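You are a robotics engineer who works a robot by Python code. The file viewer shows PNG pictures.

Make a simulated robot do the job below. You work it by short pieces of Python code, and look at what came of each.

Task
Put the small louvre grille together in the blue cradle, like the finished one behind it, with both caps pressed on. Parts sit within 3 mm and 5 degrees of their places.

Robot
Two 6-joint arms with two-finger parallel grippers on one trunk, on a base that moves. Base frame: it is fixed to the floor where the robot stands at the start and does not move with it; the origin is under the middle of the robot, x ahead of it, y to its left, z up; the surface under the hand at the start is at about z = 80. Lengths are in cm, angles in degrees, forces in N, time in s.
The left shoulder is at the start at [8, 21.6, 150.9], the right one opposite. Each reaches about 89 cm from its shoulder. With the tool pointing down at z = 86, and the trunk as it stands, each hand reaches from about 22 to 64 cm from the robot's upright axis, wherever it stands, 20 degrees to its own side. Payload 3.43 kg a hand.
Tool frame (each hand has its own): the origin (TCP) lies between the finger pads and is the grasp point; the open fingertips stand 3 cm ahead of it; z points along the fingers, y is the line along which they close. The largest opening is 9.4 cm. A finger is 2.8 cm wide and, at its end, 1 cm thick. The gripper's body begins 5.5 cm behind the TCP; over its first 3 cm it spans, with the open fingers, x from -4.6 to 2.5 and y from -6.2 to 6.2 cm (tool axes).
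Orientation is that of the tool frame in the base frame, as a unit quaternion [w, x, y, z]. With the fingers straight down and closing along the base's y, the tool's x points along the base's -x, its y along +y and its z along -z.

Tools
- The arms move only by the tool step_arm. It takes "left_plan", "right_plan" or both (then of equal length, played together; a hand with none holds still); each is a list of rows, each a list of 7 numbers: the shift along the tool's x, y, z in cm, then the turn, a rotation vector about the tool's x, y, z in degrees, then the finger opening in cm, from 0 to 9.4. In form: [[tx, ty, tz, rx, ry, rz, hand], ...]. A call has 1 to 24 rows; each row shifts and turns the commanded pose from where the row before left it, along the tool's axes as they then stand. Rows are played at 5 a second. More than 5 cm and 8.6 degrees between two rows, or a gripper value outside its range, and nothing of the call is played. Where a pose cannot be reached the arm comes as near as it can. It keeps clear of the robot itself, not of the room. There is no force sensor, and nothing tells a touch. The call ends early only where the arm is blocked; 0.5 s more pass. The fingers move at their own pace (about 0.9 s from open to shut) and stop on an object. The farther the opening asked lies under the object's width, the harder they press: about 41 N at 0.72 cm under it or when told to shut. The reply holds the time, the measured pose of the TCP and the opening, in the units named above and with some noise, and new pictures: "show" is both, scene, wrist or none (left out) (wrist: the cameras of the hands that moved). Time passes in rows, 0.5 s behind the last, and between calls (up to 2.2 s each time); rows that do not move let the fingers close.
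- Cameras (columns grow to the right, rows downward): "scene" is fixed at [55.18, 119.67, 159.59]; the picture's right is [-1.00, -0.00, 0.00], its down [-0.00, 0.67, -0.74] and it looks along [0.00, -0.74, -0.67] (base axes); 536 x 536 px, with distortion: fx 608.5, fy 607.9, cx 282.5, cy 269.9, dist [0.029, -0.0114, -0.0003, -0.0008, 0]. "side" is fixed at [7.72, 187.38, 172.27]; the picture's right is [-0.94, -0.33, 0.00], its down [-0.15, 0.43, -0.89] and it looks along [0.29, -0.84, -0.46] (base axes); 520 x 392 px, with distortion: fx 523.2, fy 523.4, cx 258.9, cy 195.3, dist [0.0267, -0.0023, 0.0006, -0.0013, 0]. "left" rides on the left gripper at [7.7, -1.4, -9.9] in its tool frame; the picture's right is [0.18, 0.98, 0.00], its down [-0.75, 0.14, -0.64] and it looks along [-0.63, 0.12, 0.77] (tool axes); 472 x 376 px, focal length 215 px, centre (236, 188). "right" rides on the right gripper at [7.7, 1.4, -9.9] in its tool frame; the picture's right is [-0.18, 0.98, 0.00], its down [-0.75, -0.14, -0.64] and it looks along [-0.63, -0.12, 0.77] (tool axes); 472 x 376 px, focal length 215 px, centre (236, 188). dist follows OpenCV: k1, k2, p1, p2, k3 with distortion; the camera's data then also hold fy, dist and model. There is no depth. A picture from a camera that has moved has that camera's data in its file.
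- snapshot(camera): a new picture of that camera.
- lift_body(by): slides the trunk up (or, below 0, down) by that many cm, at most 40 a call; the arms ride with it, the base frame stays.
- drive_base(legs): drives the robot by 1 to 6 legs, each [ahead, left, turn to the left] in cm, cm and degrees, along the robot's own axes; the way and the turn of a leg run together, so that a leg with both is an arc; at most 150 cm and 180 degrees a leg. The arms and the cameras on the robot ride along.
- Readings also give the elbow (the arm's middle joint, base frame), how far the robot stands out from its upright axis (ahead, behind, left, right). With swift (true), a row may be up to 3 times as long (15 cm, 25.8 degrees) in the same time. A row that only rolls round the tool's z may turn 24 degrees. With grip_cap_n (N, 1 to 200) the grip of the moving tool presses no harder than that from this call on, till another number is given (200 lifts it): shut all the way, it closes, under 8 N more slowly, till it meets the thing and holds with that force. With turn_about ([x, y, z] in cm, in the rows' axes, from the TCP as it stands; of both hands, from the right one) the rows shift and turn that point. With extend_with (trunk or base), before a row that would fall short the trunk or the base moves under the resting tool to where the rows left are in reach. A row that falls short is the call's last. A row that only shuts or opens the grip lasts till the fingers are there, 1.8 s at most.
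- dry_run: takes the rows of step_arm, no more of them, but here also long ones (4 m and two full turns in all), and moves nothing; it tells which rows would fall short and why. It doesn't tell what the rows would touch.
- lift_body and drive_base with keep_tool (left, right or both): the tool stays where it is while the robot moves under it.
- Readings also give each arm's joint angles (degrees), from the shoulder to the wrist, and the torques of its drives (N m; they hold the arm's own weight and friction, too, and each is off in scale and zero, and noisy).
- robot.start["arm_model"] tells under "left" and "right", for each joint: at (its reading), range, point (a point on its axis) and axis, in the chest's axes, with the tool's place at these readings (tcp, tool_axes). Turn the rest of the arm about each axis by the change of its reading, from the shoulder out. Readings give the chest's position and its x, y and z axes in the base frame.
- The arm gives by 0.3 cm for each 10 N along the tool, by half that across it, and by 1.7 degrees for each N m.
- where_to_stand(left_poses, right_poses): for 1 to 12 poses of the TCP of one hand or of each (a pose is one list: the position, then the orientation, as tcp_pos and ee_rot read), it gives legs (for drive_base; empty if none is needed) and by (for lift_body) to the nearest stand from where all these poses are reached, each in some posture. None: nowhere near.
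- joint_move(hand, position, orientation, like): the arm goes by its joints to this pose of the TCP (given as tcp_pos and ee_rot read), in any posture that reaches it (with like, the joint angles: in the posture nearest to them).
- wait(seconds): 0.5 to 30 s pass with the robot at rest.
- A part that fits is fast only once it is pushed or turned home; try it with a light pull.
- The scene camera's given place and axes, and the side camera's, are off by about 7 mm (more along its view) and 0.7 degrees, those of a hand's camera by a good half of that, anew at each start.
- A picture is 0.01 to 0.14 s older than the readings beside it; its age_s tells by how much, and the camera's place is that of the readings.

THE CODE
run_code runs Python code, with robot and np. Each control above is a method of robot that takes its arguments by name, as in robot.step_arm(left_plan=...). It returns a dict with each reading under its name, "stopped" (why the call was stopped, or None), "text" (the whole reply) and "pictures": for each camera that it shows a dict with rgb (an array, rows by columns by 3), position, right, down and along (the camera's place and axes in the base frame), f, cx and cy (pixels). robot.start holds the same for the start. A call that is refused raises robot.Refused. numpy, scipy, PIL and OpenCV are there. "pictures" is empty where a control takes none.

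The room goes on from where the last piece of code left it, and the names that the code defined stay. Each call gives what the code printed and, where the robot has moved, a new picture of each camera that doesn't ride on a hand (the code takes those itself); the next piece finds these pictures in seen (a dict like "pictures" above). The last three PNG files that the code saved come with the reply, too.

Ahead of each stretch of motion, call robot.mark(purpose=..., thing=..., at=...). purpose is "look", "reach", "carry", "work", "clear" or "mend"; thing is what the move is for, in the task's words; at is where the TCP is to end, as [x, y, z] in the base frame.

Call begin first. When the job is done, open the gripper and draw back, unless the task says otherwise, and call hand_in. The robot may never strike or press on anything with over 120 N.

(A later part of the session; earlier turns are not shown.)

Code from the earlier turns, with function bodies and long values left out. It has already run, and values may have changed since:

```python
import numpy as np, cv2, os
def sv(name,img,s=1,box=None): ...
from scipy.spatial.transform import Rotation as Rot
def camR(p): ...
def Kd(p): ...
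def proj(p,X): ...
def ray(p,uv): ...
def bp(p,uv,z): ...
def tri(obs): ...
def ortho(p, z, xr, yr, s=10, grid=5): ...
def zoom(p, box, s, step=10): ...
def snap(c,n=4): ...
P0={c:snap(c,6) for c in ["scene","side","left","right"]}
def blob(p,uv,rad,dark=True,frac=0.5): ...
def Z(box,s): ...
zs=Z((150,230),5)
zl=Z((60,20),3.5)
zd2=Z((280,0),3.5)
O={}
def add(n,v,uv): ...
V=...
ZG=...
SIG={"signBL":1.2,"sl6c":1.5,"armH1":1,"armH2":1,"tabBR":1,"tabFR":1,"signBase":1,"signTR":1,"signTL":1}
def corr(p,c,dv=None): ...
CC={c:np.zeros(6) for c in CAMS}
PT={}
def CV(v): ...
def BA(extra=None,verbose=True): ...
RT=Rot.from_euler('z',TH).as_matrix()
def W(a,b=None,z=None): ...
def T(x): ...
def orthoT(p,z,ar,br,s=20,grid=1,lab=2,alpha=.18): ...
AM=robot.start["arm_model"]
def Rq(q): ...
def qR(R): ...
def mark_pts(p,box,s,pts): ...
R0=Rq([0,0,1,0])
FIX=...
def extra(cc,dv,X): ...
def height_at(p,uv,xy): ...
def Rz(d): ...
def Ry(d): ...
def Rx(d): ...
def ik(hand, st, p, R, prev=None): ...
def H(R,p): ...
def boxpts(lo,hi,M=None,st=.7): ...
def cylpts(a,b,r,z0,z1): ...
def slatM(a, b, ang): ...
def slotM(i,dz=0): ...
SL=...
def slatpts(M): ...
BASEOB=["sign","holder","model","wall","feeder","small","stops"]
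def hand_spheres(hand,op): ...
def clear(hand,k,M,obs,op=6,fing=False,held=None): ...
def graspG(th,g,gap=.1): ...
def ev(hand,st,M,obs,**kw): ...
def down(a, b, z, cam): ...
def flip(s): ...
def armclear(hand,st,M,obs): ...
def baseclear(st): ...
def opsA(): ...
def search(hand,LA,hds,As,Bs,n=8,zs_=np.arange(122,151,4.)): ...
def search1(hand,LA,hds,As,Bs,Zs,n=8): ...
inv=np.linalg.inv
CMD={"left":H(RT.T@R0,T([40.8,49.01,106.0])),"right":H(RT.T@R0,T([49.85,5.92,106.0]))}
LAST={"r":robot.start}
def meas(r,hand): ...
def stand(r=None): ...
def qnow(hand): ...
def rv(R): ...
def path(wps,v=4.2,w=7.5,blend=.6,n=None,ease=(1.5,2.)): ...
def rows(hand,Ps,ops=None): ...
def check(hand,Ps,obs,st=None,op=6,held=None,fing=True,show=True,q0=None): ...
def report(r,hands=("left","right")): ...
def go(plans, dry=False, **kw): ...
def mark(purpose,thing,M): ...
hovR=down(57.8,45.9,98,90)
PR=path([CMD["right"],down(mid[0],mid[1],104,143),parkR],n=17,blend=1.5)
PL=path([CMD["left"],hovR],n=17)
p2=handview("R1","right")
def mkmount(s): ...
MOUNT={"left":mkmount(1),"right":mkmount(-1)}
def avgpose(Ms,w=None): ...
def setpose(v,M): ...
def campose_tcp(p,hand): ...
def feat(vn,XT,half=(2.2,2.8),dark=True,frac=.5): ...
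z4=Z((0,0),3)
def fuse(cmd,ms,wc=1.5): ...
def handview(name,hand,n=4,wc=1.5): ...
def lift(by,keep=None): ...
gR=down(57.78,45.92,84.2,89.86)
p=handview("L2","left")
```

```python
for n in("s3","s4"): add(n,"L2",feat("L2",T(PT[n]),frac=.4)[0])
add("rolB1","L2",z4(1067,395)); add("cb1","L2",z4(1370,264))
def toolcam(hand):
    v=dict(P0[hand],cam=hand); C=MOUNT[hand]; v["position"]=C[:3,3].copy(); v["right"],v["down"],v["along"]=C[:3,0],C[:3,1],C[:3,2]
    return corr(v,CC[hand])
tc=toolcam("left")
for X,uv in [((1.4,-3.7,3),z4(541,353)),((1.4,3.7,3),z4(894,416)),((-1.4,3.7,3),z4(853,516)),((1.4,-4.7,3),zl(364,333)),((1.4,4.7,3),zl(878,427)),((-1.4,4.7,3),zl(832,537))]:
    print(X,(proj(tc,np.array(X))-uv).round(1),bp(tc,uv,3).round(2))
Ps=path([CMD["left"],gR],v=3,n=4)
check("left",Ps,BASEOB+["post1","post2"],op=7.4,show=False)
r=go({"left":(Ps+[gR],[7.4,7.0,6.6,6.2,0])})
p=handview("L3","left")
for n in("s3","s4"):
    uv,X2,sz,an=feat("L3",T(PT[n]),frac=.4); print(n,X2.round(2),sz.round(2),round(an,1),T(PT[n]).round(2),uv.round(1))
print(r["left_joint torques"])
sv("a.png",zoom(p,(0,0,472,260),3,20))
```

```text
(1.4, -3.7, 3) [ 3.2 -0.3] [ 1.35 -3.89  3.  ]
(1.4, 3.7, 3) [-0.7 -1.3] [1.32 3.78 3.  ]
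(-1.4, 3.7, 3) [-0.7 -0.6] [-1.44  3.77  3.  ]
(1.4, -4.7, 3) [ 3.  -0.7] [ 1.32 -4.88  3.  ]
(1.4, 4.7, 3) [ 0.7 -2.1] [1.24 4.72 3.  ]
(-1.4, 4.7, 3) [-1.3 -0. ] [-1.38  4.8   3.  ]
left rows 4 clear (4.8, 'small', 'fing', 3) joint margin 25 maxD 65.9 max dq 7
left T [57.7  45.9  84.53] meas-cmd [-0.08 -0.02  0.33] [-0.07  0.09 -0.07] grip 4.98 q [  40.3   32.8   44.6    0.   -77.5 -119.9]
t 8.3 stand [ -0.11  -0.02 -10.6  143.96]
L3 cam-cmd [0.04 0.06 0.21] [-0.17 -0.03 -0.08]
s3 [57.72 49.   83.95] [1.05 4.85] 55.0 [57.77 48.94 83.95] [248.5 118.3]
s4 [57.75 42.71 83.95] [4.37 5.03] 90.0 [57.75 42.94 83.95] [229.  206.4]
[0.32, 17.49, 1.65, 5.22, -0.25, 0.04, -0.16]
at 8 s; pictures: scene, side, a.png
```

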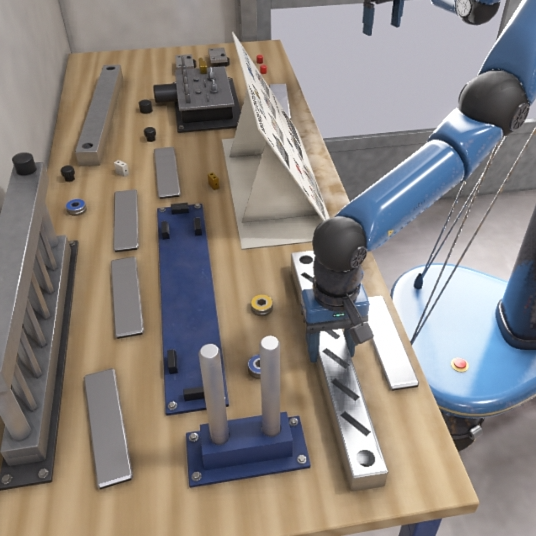

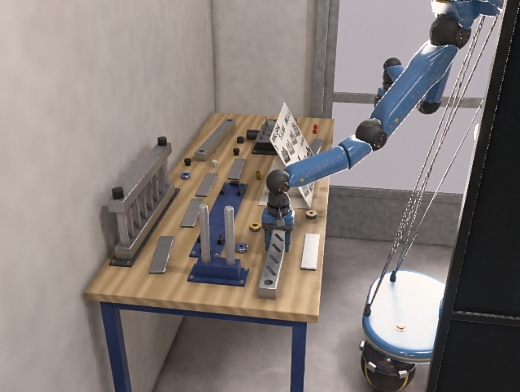

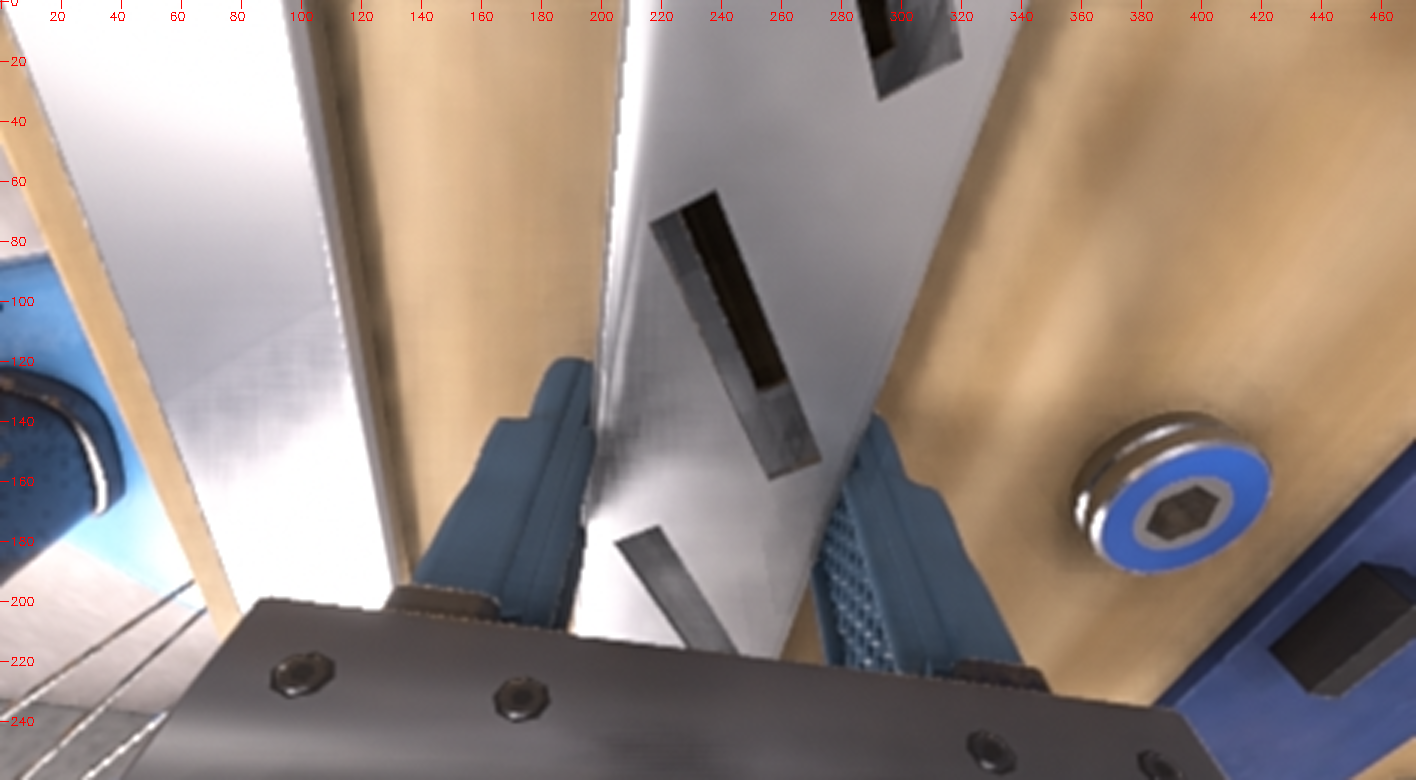

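```python
add("s3","L3",feat("L3",T(PT["s3"]),frac=.4)[0]); add("rolB1","L3",z4(1183,513))
for a_,b_ in [((770,480),(757,392)),((821,461),(785,384))]:
    X=bp(CV("L3"),z4(*a_),83.95); print("slot floor",height_at(CV("L3"),z4(*b_),X))
railpts=boxpts((-23,-2.5,.4),(23,2.5,4.3),st=1.2)
w1=down(58.3,45.3,88.5,90); w2=down(62.5,35.5,91,101)
Ps=path([CMD["left"],w1,w2],v=3,w=5,blend=.7)
obs=BASEOB+["post1","post2"]
check("left",Ps,obs,op=5,held=railpts)
S1a=(22,29,-50,143.9)
Ps2=path([w2,down(70,33,91,100),down(78,27.5,90,92),down(79.94,26.23,88.3,90.1)],v=3,w=5,blend=.9)
check("left",Ps2,obs,st=S1a,op=5,held=railpts)
```

```text
slot floor (np.float64(80.16), np.float64(0.03))
slot floor (np.float64(80.44), np.float64(0.36))
0 [57.9 45.7 85.1] [  40.   33.   46.   -0.  -79. -119.] (4.6, 'holder', 'held')
1 [58.4 45.  87.4] [  39.   31.   53.   -0.  -84. -118.] (4.5, 'small', 'held')
2 [59.2 43.2 88.9] [  37.   30.   57.   -0.  -87. -114.] (4.2, 'small', 'held')
3 [60.3 40.7 89.7] [  34.   30.   59.   -0.  -89. -108.] (4.0, 'small', 'held')
4 [61.4 38.1 90.3] [  31.   30.   61.   -0.  -90. -102.] (4.4, 'small', 'held')
5 [62.2 36.2 90.8] [ 29.  30.  61.  -0. -91. -98.] (4.8, 'small', 'held')
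6 [62.5 35.5 91. ] [ 28.  30.  61.  -0. -91. -96.] (4.7, 'sign', 'held')
left rows 7 clear (4.0, 'small', 'held', 3) joint margin 24 maxD 65.5 max dq 7
0 [63.4 35.2 91. ] [  45.  -25.  125.   -0. -100.  -75.] (4.4, 'sign', 'held')
1 [65.9 34.4 91. ] [  44.  -21.  122.   -0. -102.  -73.] (3.1, 'holder', 'held')
2 [68.5 33.4 91. ] [  42.  -16.  119.   -0. -103.  -72.] (1.5, 'holder', 'held')
3 [71.  32.1 90.8] [  40.  -12.  115.   -0. -103.  -72.] (2.5, 'holder', 'held')
4 [73.4 30.7 90.6] [  38.   -8.  111.   -0. -103.  -72.] (3.8, 'holder', 'held')
5 [75.7 29.1 90.2] [  37.   -4.  106.   -0. -102.  -72.] (3.5, 'stops', 'held')
6 [77.9 27.6 89.5] [  35.   -0.  101.   -0. -101.  -73.] (2.8, 'stops', 'held')
7 [79.4 26.6 88.6] [ 34.   2.  96.  -0. -99. -74.] (1.9, 'stops', 'held')
8 [79.9 26.2 88.3] [ 34.   3.  95.  -0. -98. -74.] (1.6, 'stops', 'held')
left rows 9 clear (1.5, 'holder', 'held', 2) joint margin 12 maxD 51.6 max dq 81
at 8 s; pictures: none, as the robot has not moved
```

```python
w1=down(58.2,45.5,89,90); w2=down(63.5,35.0,93,101)
Ps=path([CMD["left"],w1,w2],v=3,w=5,blend=.7)
check("left",Ps,obs,op=5,held=railpts,show=False)
hovC=down(79.94,26.23,88.6,90.1)
Ps2=path([w2,down(71,32,93,100),down(78.5,27.2,91.5,91.5),hovC],v=3,w=5,blend=.9)
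check("left",Ps2,obs,st=S1a,op=5,held=railpts,show=True)
mark("carry","bottom rail",hovC)
r=go({"left":(Ps,0)})
print(r["left_joint torques"])
p=handview("L4","left",wc=0)
sv("a.png",zoom(p,(0,0,472,260),3,20))
```

```text
left rows 8 clear (4.4, 'sign', 'held', 3) joint margin 21 maxD 65.5 max dq 7
0 [64.4 34.6 93. ] [  44.  -23.  128.   -0. -104.  -73.] (4.2, 'sign', 'held')
1 [66.8 33.7 93. ] [  42.  -19.  125.   -0. -106.  -72.] (3.7, 'holder', 'held')
2 [69.4 32.6 92.9] [  41.  -14.  121.   -0. -107.  -71.] (3.6, 'holder', 'held')
3 [71.9 31.3 92.7] [  39.  -10.  117.   -0. -107.  -71.] (4.2, 'holder', 'held')
4 [74.2 29.9 92.3] [  37.   -6.  112.   -0. -106.  -71.] (5.1, 'holder', 'held')
5 [76.5 28.5 91.7] [  36.   -2.  107.   -0. -105.  -72.] (5.0, 'stops', 'held')
6 [78.4 27.2 90.5] [  35.    1.  102.   -0. -102.  -73.] (3.8, 'stops', 'held')
7 [79.6 26.5 89.1] [  34.    3.   97.   -0. -100.  -74.] (2.4, 'stops', 'held')
8 [79.9 26.2 88.6] [ 34.   3.  95.  -0. -99. -74.] (1.9, 'stops', 'held')
left rows 9 clear (1.9, 'stops', 'held', 8) joint margin 8 maxD 51.4 max dq 83
left T [63.3  34.99 93.24] meas-cmd [-0.2  -0.01  0.24] [0.08 0.24 0.  ] grip 4.98 q [ 27.1  30.8  64.3  -0.2 -95.2 -95.4]
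t 10.9 stand [  0.12   0.08 -10.6  143.8 ]
[0.42, 20.53, 1.17, 7.88, -0.03, 0.12, -0.3]
L4 cam-cmd [-0.18  0.03  0.35] [0.11 0.16 0.12]
at 11 s; pictures: scene, side, a.png
```

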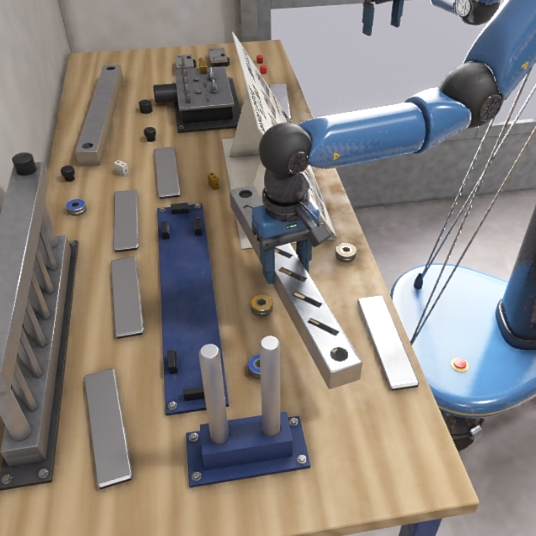

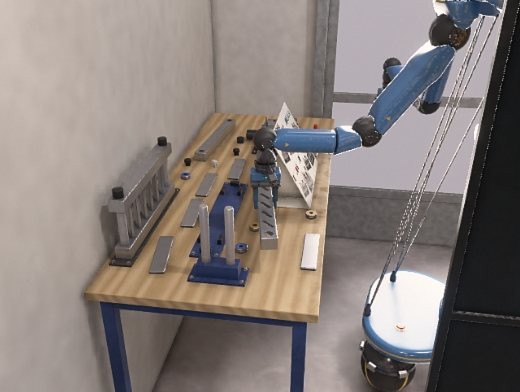

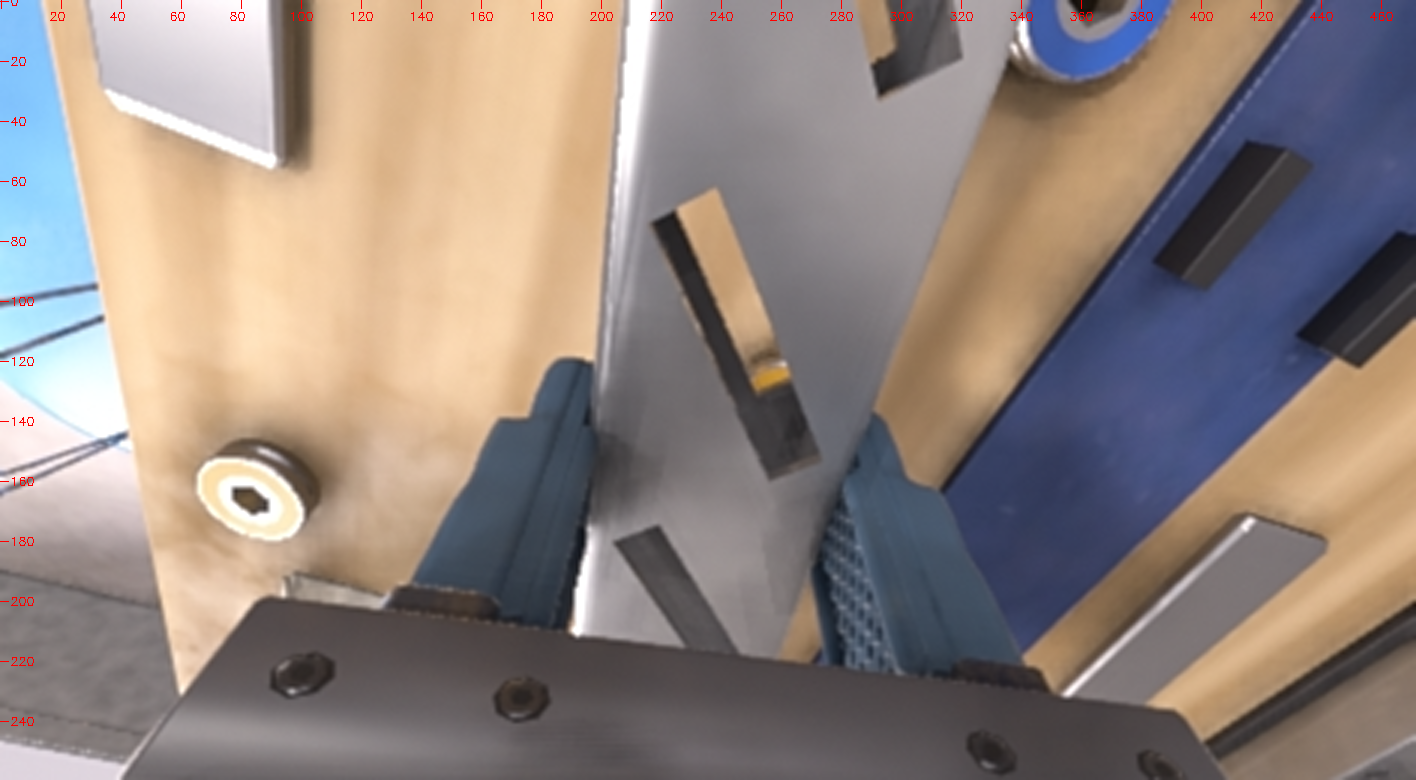

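```python
add("rolY1","L4",z4(251,499))
def leg(tgt,st=None):
    st=st or stand(); d=Rz(-st[2])[:2,:2]@(np.array(tgt[:2])-np.array(st[:2])); th=np.radians(tgt[2]-st[2])
    if abs(th)>1e-3:
        Vm=np.array([[np.sin(th),-(1-np.cos(th))],[1-np.cos(th),np.sin(th)]])/th; d=np.linalg.solve(Vm,d)
    return [round(float(d[0]),1),round(float(d[1]),1),round(float(np.degrees(th)),1)]
def stM(st): return H(Rz(st[2]),[st[0],st[1],st[3]])
def drive(legs,keep=None):
    r=robot.drive_base(legs=legs,**({"keep_tool":keep} if keep else {}))
    LAST["r"]=r
    for h in CMD:
        if keep not in(h,"both"): CMD[h]=meas(r,h)
    report(r); print(r["robot x, y, heading"],r["stands out"]); return r
lg=leg(S1a); print(lg)
r=drive([lg],"left")
```

```text
[4.4, 36.7, -39.4]
left T [63.06 35.43 93.16] meas-cmd [-0.44  0.43  0.16] [-0.16 -0.    0.26] grip 4.98 q [  40.6   -8.2  116.     0.1 -107.7  -80.9]
right T [  4.23 -37.39  94.89] meas-cmd [0. 0. 0.] [0. 0. 0.] grip 9.42 q [  55.2    5.   104.6    0.1 -109.7   -0.7]
t 16.7 stand [ 13.66  22.4  -38.29 143.91]
[9.31, 24.59, -27.5] [36.1, 37.3, 47.1, 58.0]
at 17 s; pictures: scene, side
```

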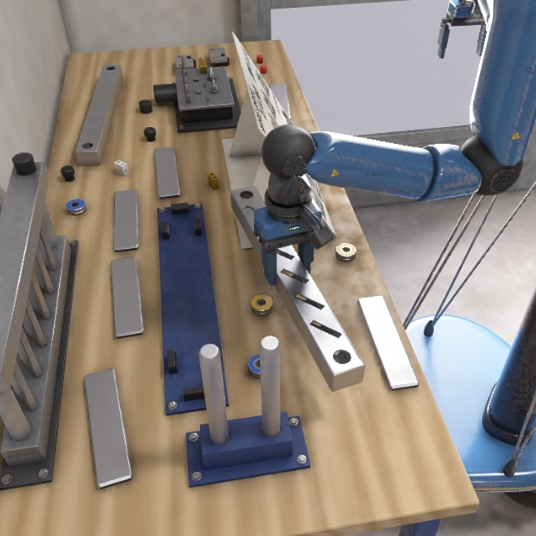

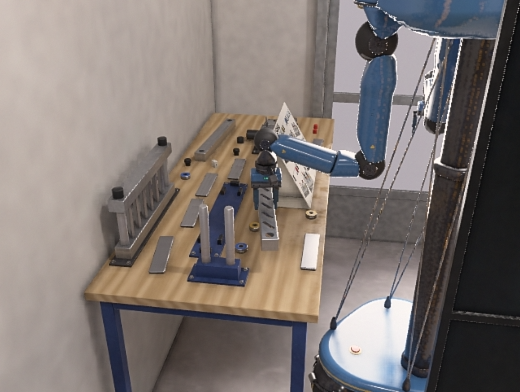

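```python
print(r["text"])
```

```text
t: 16.7
left_tcp_pos: [55.47, 46.43, 93.16]
left_ee_rot: [0.001, 0.56, 0.828, -0.001]
left_grip_width: 4.98
left_joint angles: [40.6, -8.2, 0.0, 116.0, 0.1, -107.7, -80.9]
left_joint torques: [0.0, 8.17, 1.79, 7.92, 0.03, 0.2, -0.28]
left_elbow: [24.92, 39.8, 107.39]
right_tcp_pos: [11.03, -35.97, 94.89]
right_ee_rot: [0.0, 0.657, 0.754, 0.001]
right_grip_width: 9.42
right_joint angles: [55.2, 5.0, 0.0, 104.6, 0.1, -109.7, -0.7]
right_joint torques: [0.5, 12.03, -0.03, 4.61, -0.03, -0.02, -0.02]
right_elbow: [7.19, -5.05, 108.17]
trunk travel left (down, up): [-77.1, 6.9]
robot x, y, heading: [9.31, 24.59, -27.5]
stands out: [36.1, 37.3, 47.1, 58.0]
chest position: [9.31, 24.53, 143.91]
chest axes: [[0.8854, -0.4647, -0.0003], [0.4647, 0.8854, -0.0005], [0.0005, 0.0003, 1.0]]
cut short: leg 1
at 17 s; pictures: none, as the robot has not moved
```

```python
def fk(hand,r=None):
    r=r or LAST["r"]; m=AM[hand]; q=np.array(r[hand+"_joint angles"]); M=np.eye(4)
    for i in range(7):
        ax=np.array(m["axis"][i],float)
        if not ax.any(): continue
        R=Rot.from_rotvec(ax/np.linalg.norm(ax)*np.radians(q[i]-m["at"][i])).as_matrix(); p=np.array(m["point"][i]); M=M@H(R,p-R@p)
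    Rt=Rot.from_matrix(np.array(m["tool_axes"]).T).as_matrix()
    return H(RT.T,[0,0,0])@H(Rot.from_matrix(np.array(r["chest axes"]).T).as_matrix(),r["chest position"])@M@H(Rt,m["tcp"])
def est(hand,p=None):
    r=LAST["r"]; p=p or robot.snapshot(camera=hand)["pictures"][hand]
    Ms=[meas(r,hand),campose_tcp(p,hand),fk(hand)]
    M=avgpose(Ms,[1,1,.7]); print(hand,"est",M[:3,3].round(2),"spread",[(m[:3,3]-M[:3,3]).round(2).tolist() for m in Ms],[rv(m[:3,:3]@M[:3,:3].T).round(2).tolist() for m in Ms])
    return M
def handview(name,hand,n=4,sync=True):
    p=snap(hand,n); v=dict(p,cam=hand); M=est(hand,p); setpose(v,M); v["sig"]=[.06]*3+[.06]*3; V[name]=v
    print(name,"est-cmd",(M[:3,3]-CMD[hand][:3,3]).round(2),rv(M[:3,:3]@CMD[hand][:3,:3].T).round(2))
    if sync: CMD[hand]=M.copy()
    return CV(name)
CMD["left"]=est("left")
Ps2=path([CMD["left"],down(71,32,93,100),down(78.5,27.2,91.5,91.5),hovC],v=3,w=5,blend=.9)
check("left",Ps2,obs,op=5,held=railpts,show=False)
r=go({"left":(Ps2,0)})
p=handview("L5","left")
V["S5"]=dict(snap("scene"),cam="scene"); V["D5"]=dict(snap("side"),cam="side")
sv("a.png",zoom(p,(0,0,472,260),3,20))
sv("b.png",zoom(CV("S5"),(120,170,260,430),5,20))
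```

```text
left est [63.14 35.47 93.16] spread [[-0.07, -0.04, -0.0], [0.08, -0.0, -0.02], [-0.01, 0.05, 0.04]] [[-0.02, 0.07, -0.07], [-0.0, -0.06, 0.03], [0.03, -0.02, 0.05]]
left rows 9 clear (1.9, 'stops', 'held', 8) joint margin 7 maxD 58.8 max dq 7
left T [80.06 26.37 88.59] meas-cmd [ 0.12  0.14 -0.01] [-0.15  0.18  0.01] grip 4.98 q [ 28.7  19.4  74.1   0.2 -93.6 -80.3]
t 19.1 stand [ 13.67  22.37 -38.28 143.91]
left est [80.03 26.34 88.66] spread [[0.03, 0.03, -0.07], [-0.0, -0.05, 0.05], [-0.04, 0.03, 0.03]] [[0.04, -0.02, -0.01], [-0.05, 0.06, 0.03], [0.01, -0.05, -0.02]]
L5 est-cmd [0.09 0.11 0.06] [-0.19  0.2   0.02]
at 19 s; pictures: scene, side, a.png, b.png
```

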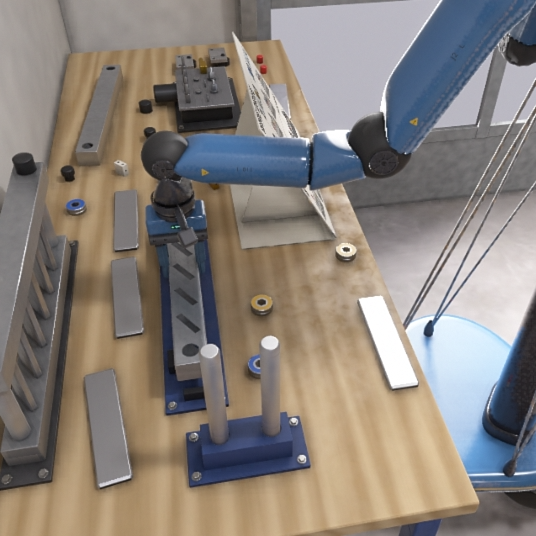

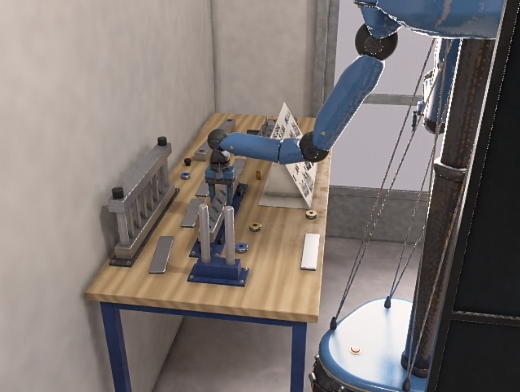

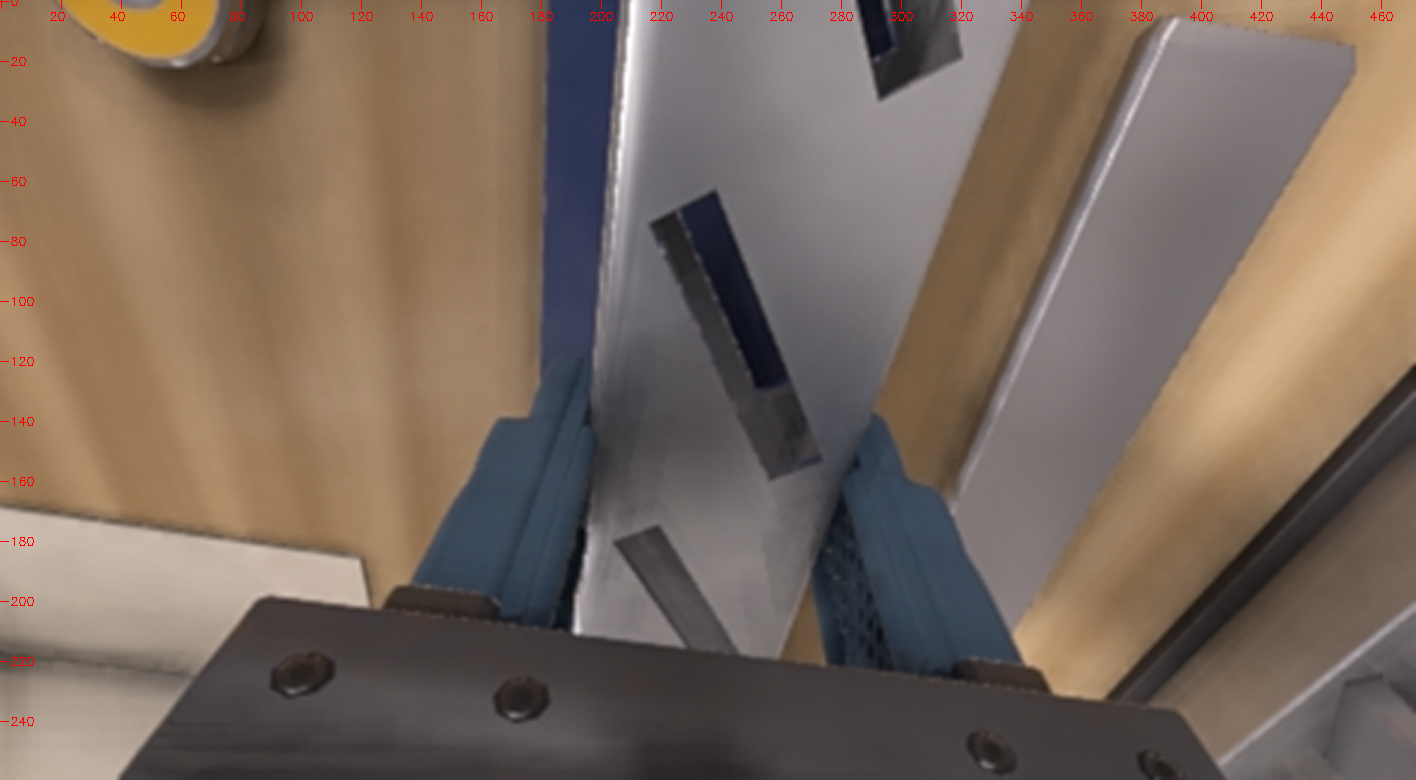

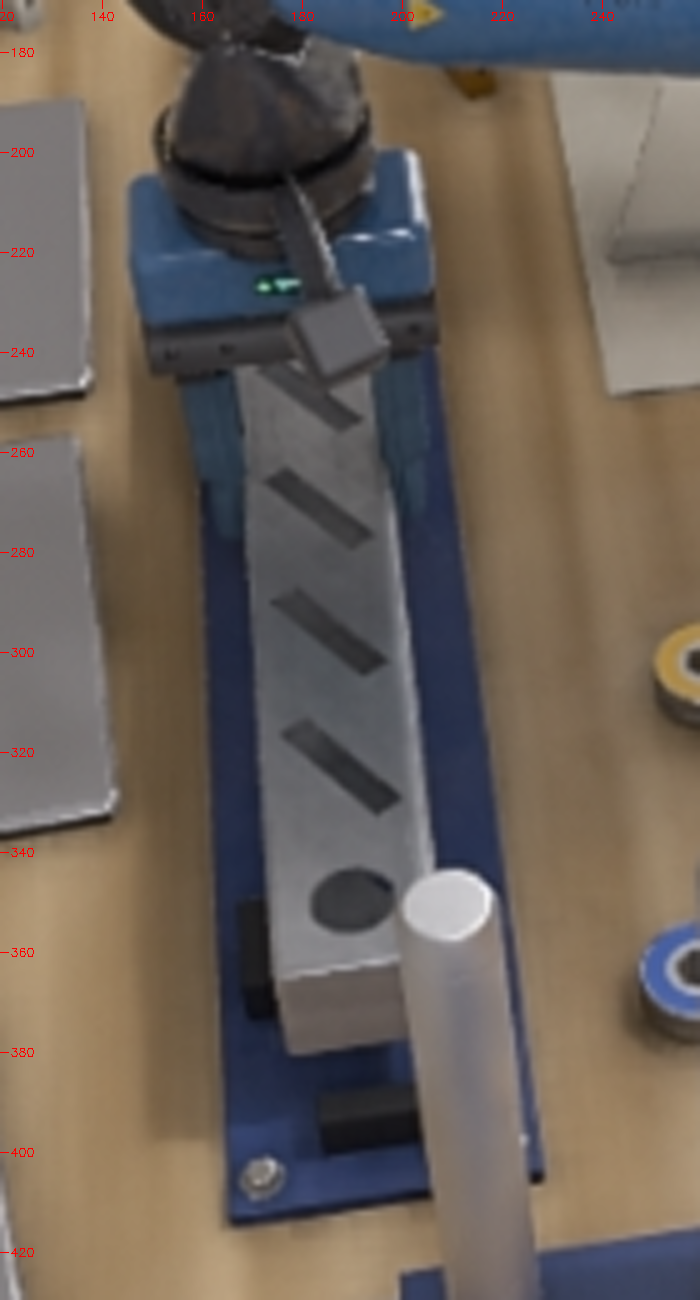

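```python
Gr=inv(V["L3"]["tcp"])@H(Rz(-.14),[57.78,45.92,83.95])   # rail top centre in the tool
Mr=V["L5"]["tcp"]@Gr; print("rail by arm",Mr[:3,3].round(2),rv(Mr[:3,:3]).round(2))
for nm,db in [("hL",20.5),("s1",15),("s2",9),("s3",3)]:
    X=(Mr@[0,db,0,1])[:3]; uv,X2,sz,an=feat("S5",X,half=(1.9,2.6) if nm!="hL" else (1.5,1.7),frac=.6); print(nm,X.round(2),(X2-X).round(2),sz.round(2))
print("end stop corners L1/scene")
sv("a.png",np.vstack([orthoT(CV(v),82.3,(74,86),(38,54),40,1,1) for v in ["L1","scene"]]))
sv("b.png",zoom(CV("L1"),(340,45,472,175),8,10))
sv("c.png",zoom(CV("scene"),(155,195,210,245),14,10))
```

```text
rail by arm [80.04 26.33 88.25] [-0.07  0.17  0.2 ]
hL [79.97 46.83 88.23] [-0.13  0.14  0.  ] [2.32 2.34]
s1 [79.99 41.33 88.24] [-0.31  0.43  0.  ] [1.   4.07]
s2 [80.01 35.33 88.24] [-0.1   0.15  0.  ] [1.04 4.85]
s3 [80.03 29.33 88.25] [-0.12  0.16  0.  ] [1.05 4.83]
end stop corners L1/scene
at 19 s; pictures: a.png, b.png, c.png
```

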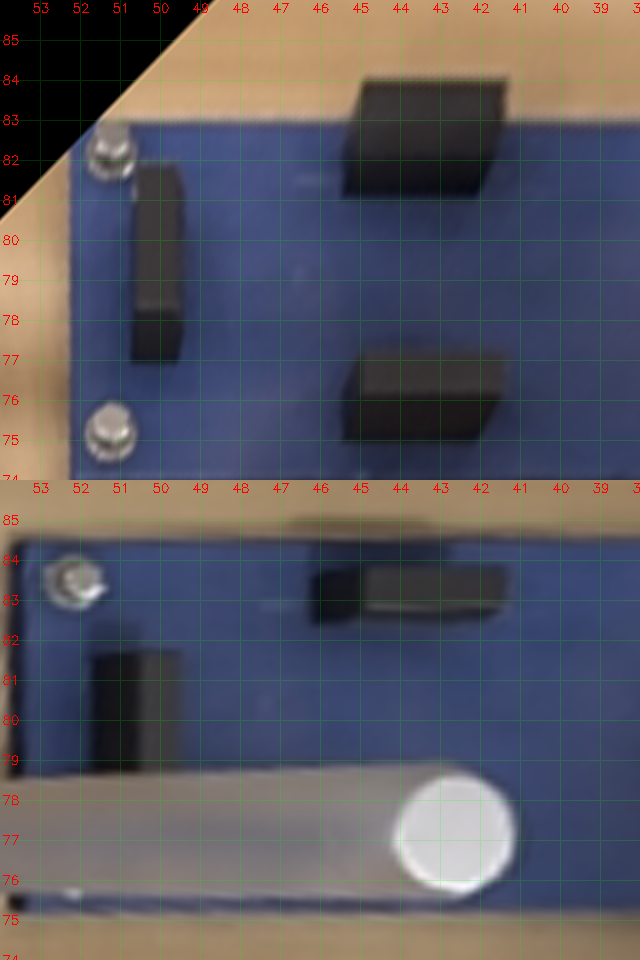

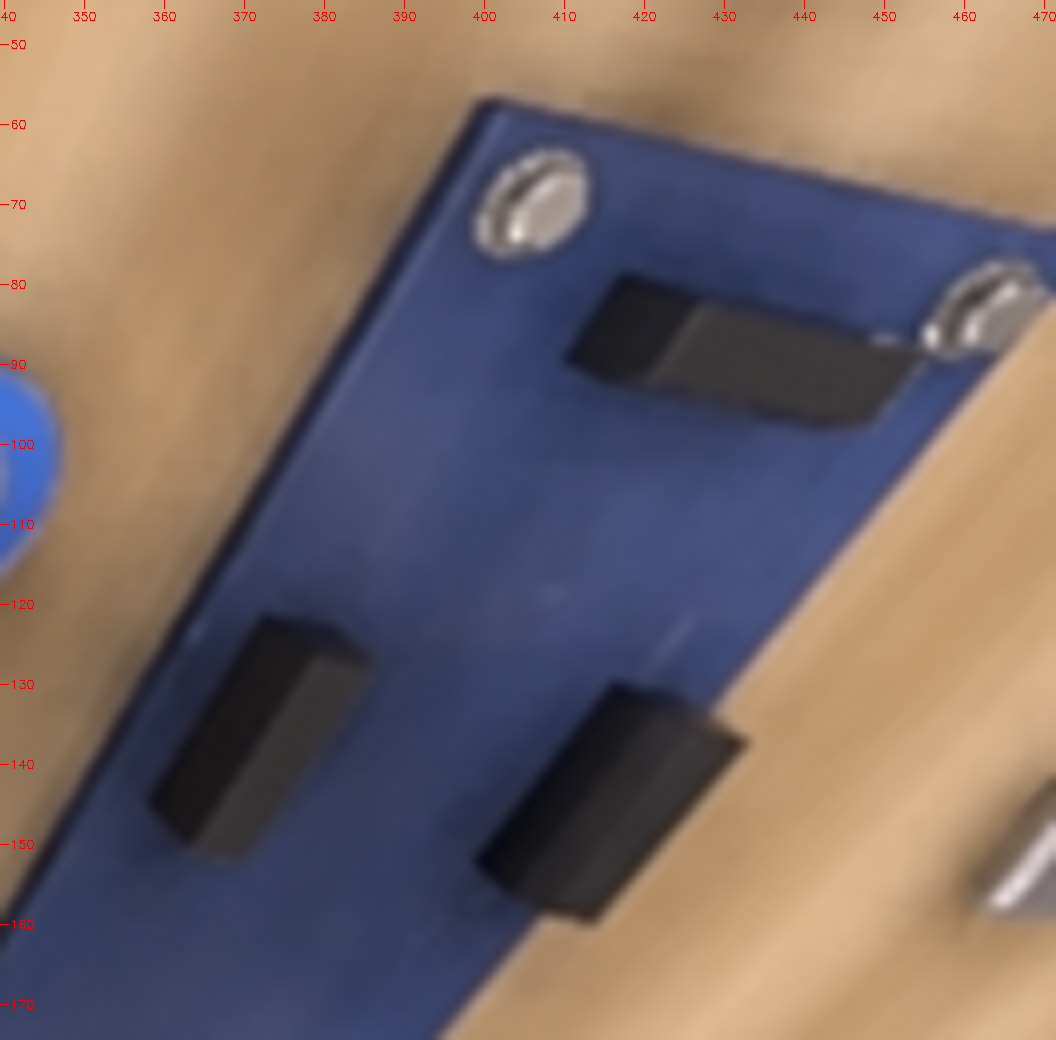

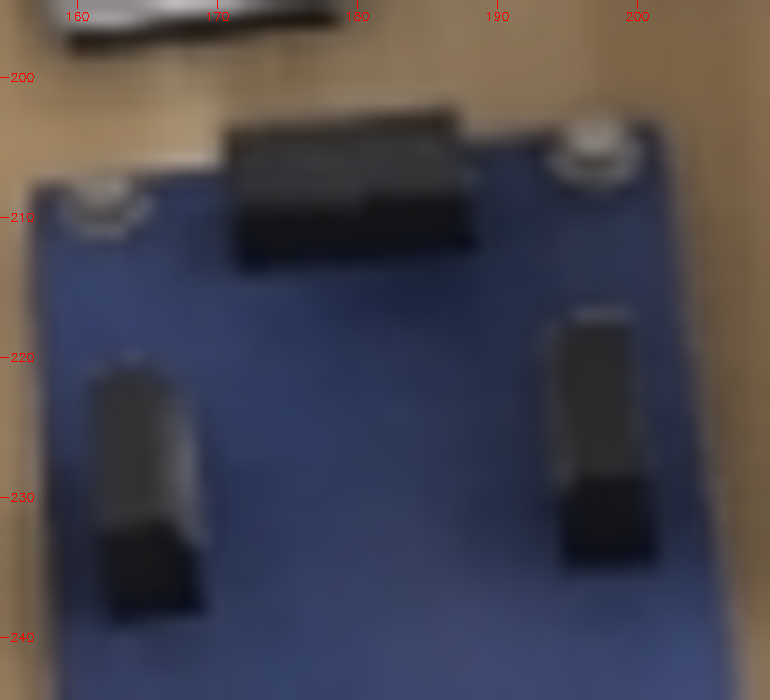

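```python
tg=H(Rz(.1),[80.01,26.2,84.35])@inv(Gr); print(tg[:3,3].round(2))
up=tg.copy(); up[2,3]+=2.2
Ps=path([CMD["left"],up,tg],v=1.1,w=3,blend=.3)
r=go({"left":(Ps,0)})
print(r["left_joint torques"])
p=handview("L6","left",sync=False)
print("rail",(V["L6"]["tcp"]@Gr)[:3,3].round(2),rv((V["L6"]["tcp"]@Gr)[:3,:3]).round(2))
V["S6"]=dict(snap("scene"),cam="scene")
sv("a.png",zoom(p,(0,0,472,260),2,20))
sv("b.png",zoom(CV("S6"),(120,170,260,430),5,20))
```

```text
[80.   26.21 84.76]
left T [79.82 26.23 85.29] meas-cmd [-0.18  0.01  0.53] [ 0.27 -0.2  -0.08] grip 4.98 q [ 28.4  20.1  66.7  -0.2 -86.8 -80.1]
t 20.7 stand [ 13.63  22.43 -38.28 144.  ]
[-0.67, 12.91, 1.74, 5.03, 0.5, 0.19, -0.18]
left est [79.96 26.27 85.33] spread [[-0.14, -0.04, -0.04], [0.09, 0.02, 0.04], [0.06, 0.04, 0.01]] [[0.01, -0.01, -0.06], [-0.04, -0.05, 0.06], [0.04, 0.08, 0.0]]
L6 est-cmd [-0.04  0.06  0.58] [ 0.26 -0.2  -0.02]
rail [79.97 26.26 84.93] [ 0.26 -0.2   0.08]
at 21 s; pictures: scene, side, a.png, b.png
```

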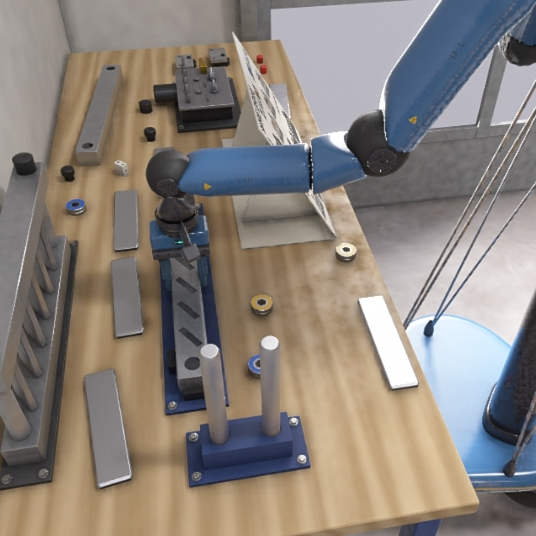

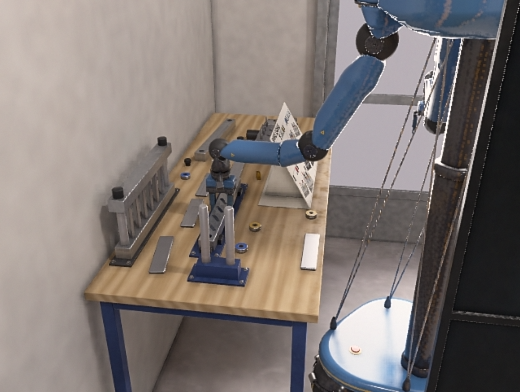

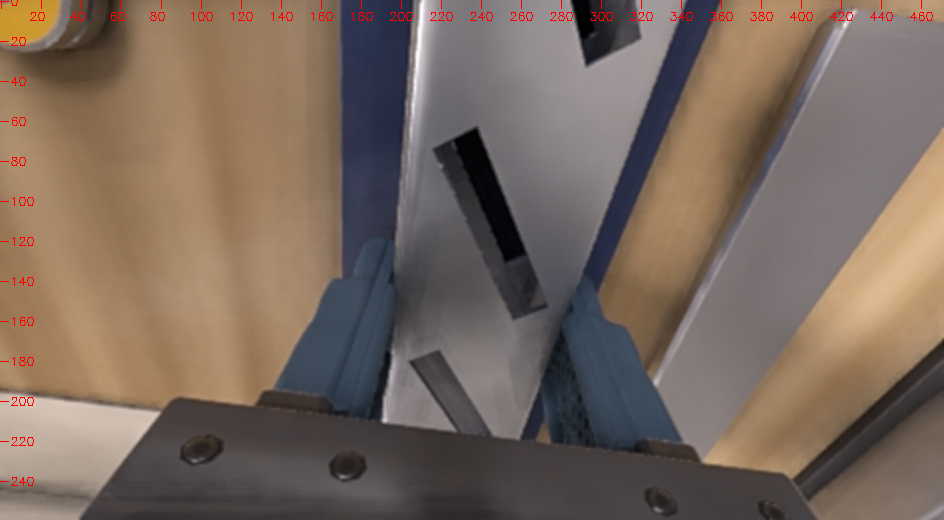

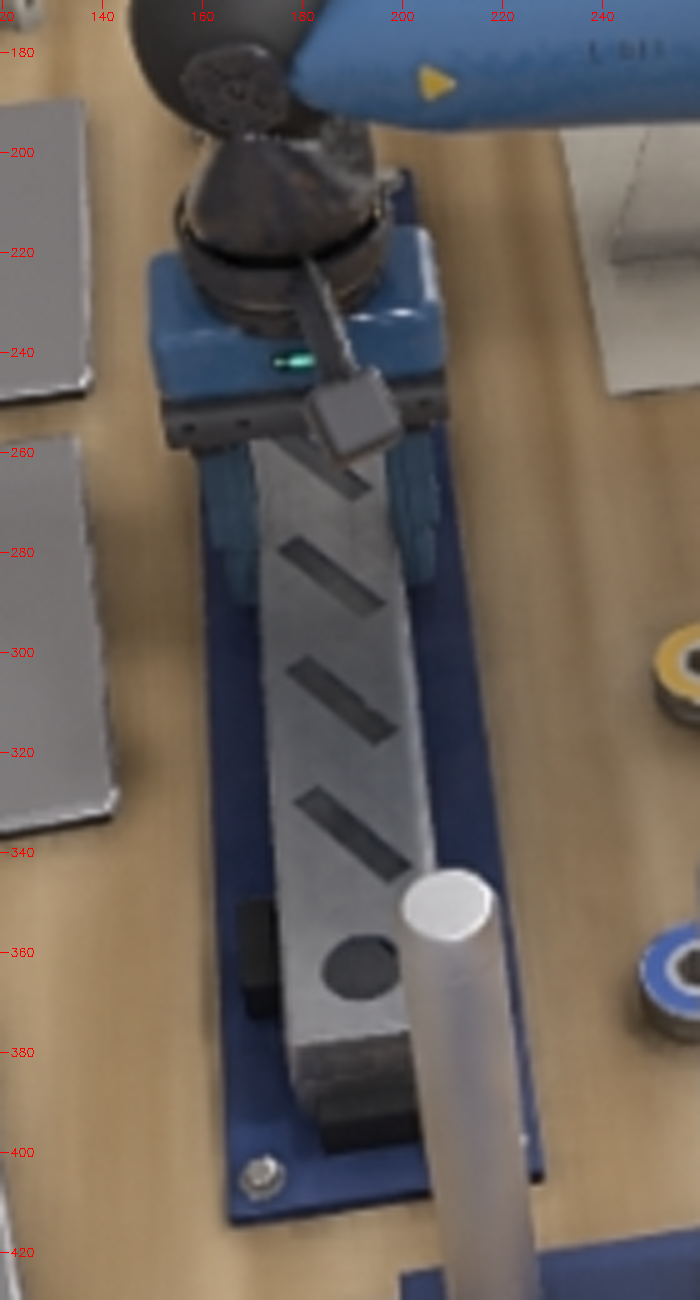

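```python
zb1=Z((340,45),8)
L1c=CV("L1"); S=CV("scene")
print("stop base",*[np.round(x,2) for x in (lambda t:(T(t[0]),t[1]))(tri([(L1c,zb1(612,683)),(S,zs(137,715)),(CV("L4"),z4(1403,233))]))])
print("near stop base",*[np.round(x,2) for x in (lambda t:(T(t[0]),t[1]))(tri([(L1c,zb1(148,800)),(CV("L2"),z4(1155,523)),(CV("L3"),z4(1269,648)),(CV("L4"),z4(1154,261))]))])
print("near stop base2",*[np.round(x,2) for x in (lambda t:(T(t[0]),t[1]))(tri([(L1c,zb1(262,616)),(CV("L2"),z4(1224,445)),(CV("L3"),z4(1363,563)),(CV("L4"),z4(1246,141))]))])
print("slat1 corner",*[np.round(x,2) for x in (lambda t:(T(t[0]),t[1]))(tri([(CV("L0"),zl(462,197)),(CV("L4"),z4(275,165)),(S,zs(1040,347))]))])
for nm,db in [("hL",20.5),("s1",15),("s2",9),("s3",3)]:
    X=np.array([79.97,26.26+db,84.8]); uv,X2,sz,an=feat("S6",X,half=(1.9,2.6) if nm!="hL" else (1.5,1.7),frac=.6); print(nm,X.round(2),(X2-X).round(2),sz.round(2))
```

```text
stop base [82.58 45.03 80.9 ] [[ 1.3  0. ]
 [-0.1 -0.3]
 [-1.8 -0.6]]
near stop base [76.18 41.5  80.7 ] [[ 0.6 -0.2]
 [-0.3  0.3]
 [ 0.2 -0. ]
 [-0.7 -0.2]]
near stop base2 [76.16 45.05 80.79] [[ 1.3 -0.6]
 [-2.4  0.5]
 [ 0.7  0.3]
 [ 0.2 -0. ]]
slat1 corner [49.79 33.98 80.81] [[-0.2  0. ]
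 [ 1.8 -0.4]
 [ 0.6 -0.5]]
hL [79.97 46.76 84.8 ] [-0.04 -0.01  0.  ] [2.44 2.26]
s1 [79.97 41.26 84.8 ] [-0.12  0.03  0.  ] [1.02 4.8 ]
s2 [79.97 35.26 84.8 ] [-0.12  0.03  0.  ] [1.07 4.9 ]
s3 [79.97 29.26 84.8 ] [-0.1   0.03  0.  ] [1.08 4.94]
at 21 s; pictures: none, as the robot has not moved
```

```python
setpose(V["L3"],H(V["L3"]["tcp"][:3,:3],(V["L3"]["meas"][:3,3]+V["L3"]["camtcp"][:3,3])/2))
V["L4"]["sig"]=[.08]*3+[.06]*3
# slots of the seated rail, seen by the hand and by the scene camera
for nm,db in [("hL",20.5),("s1",15),("s2",9),("s3",3)]:
    X=np.array([79.9,26.28+db,84.8])
    if nm!="hL": add("c"+nm,"S6",feat("S6",X,half=(1.9,2.6),frac=.6)[0])
uv,X2,sz,an=feat("L6",np.array([79.95,29.28,84.8]),frac=.4); print(X2.round(2),sz.round(2),an); add("cs3","L6",uv)
ZG["crail"]=["cs1","cs2","cs3"]
add("stA","L1",zb1(148,800));add("stA","L2",z4(1155,523));add("stA","L3",z4(1269,648));add("stA","L4",z4(1154,261)); SIG["stA"]=.6
add("signBase","L5",z4(361,557))
for n in("cs1","cs2"): PT[n]=bp(CV("S6"),O[n][0][1],84.8)
def extra(cc,dv,X):
    r=[]
    for v,uv,Xw,sg in FIX: r+=list((proj(corr(V[v],cc[V[v]["cam"]],dv.get(v)),Xw)-uv)/np.array(sg))
    r.append((np.linalg.norm(X["tH1"]-X["tH2"])-np.linalg.norm(X["hL"]-X["hR"]))/.05)
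    r.append((np.linalg.norm(X["s1"]-X["s6"])-30)/.05); r.append((np.linalg.norm(X["cs1"]-X["cs3"])-12)/.05)
    r.append((X["tH1"][2]-X["hL"][2])/.3)
    return np.array(r)
BA(extra,False)
for n in ["hL","hR","s3","cs1","cs2","cs3","stA","cb1","cb2","cb3","cb4","pTop1","pTop2","tH1","tH2","signBase","signTL"]: print(n,T(PT[n]).round(2))
def drawrect(im,ar,br,s,a,b,ang,L,Wd,col=(255,0,255)):
    e=Rz(ang)[:2,0]; w=np.array([-e[1],e[0]])
    pts=[np.array([a,b])+i*L/2*e+j*Wd/2*w for i,j in[(1,1),(1,-1),(-1,-1),(-1,1)]]
    pp=np.array([[(br[1]-p[1])*s-.5,(ar[1]-p[0])*s-.5] for p in pts])
    cv2.polylines(im,[np.round(pp*16).astype(np.int32)],True,col,1,cv2.LINE_AA,4); return im
def showslat(i,views,s=45,z=80.8):
    a,b_,an=SL[i]; ar=(a-4.5,a+4.5); br=(b_-13,b_+13)
    return np.vstack([drawrect(orthoT(CV(v),z,ar,br,s,1,1,.1),ar,br,s,a,b_,an,20,4.6) for v in views])
SL[3]=(91.0,25.6,-86.7)
sv("a.png",showslat(3,["scene","L5","L6"]))
```

```text
[79.92 29.28 84.8 ] [1.04 4.91] 54.72757339477539
scene [-0.11  0.37  0.71 -0.49 -0.43 -0.36] +- [0.22 0.19 0.2  0.1  0.12 0.12]
side [-0.13 -0.01 -0.01 -0.21 -0.23 -0.02] +- [0.34 0.28 0.4  0.1  0.11 0.12]
left [-0.16  0.42  0.31 -0.33  0.19  0.18] +- [0.08 0.11 0.11 0.15 0.14 0.13]
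right [ 0.12 -0.13  0.02  0.26  0.28  0.1 ] +- [0.31 0.27 0.27 0.33 0.35 0.32]
L0 [ 0.01 -0.    0.03 -0.02 -0.03  0.07]
R0 [-0.    0.   -0.    0.01  0.01  0.  ]
L1 [-0.03  0.03  0.03  0.05 -0.03 -0.04]
L2 [ 0.04 -0.03 -0.03 -0.02 -0.01 -0.03]
L3 [ 0.02 -0.01 -0.02  0.    0.01  0.  ]
L4 [ 0.03  0.   -0.07  0.01 -0.    0.02]
L5 [-0. -0.  0. -0.  0. -0.]
L6 [-0.03  0.   -0.01  0.    0.01 -0.  ]
cost 23.400212685030084
hL [57.81 66.48 83.98]
hR [57.73 25.48 83.98]
s3 [57.75 48.98 83.97]
cs1 [79.86 41.31 84.77]
cs2 [79.86 35.31 84.77]
cs3 [79.89 29.31 84.77]
stA [76.15 41.54 80.79]
cb1 [76.19 51.26 81.05]
cb2 [83.56 51.24 81.05]
cb3 [83.7   1.51 81.05]
cb4 [76.29  1.37 81.05]
pTop1 [ 76.92  60.28 103.22]
pTop2 [ 69.74  60.31 103.22]
tH1 [ 99.59 -21.91  84.03]
tH2 [ 95.62 -62.72  84.03]
signBase [68.71 16.1  80.14]
signTL [ 64.61  15.58 106.15]
at 21 s; pictures: a.png
```

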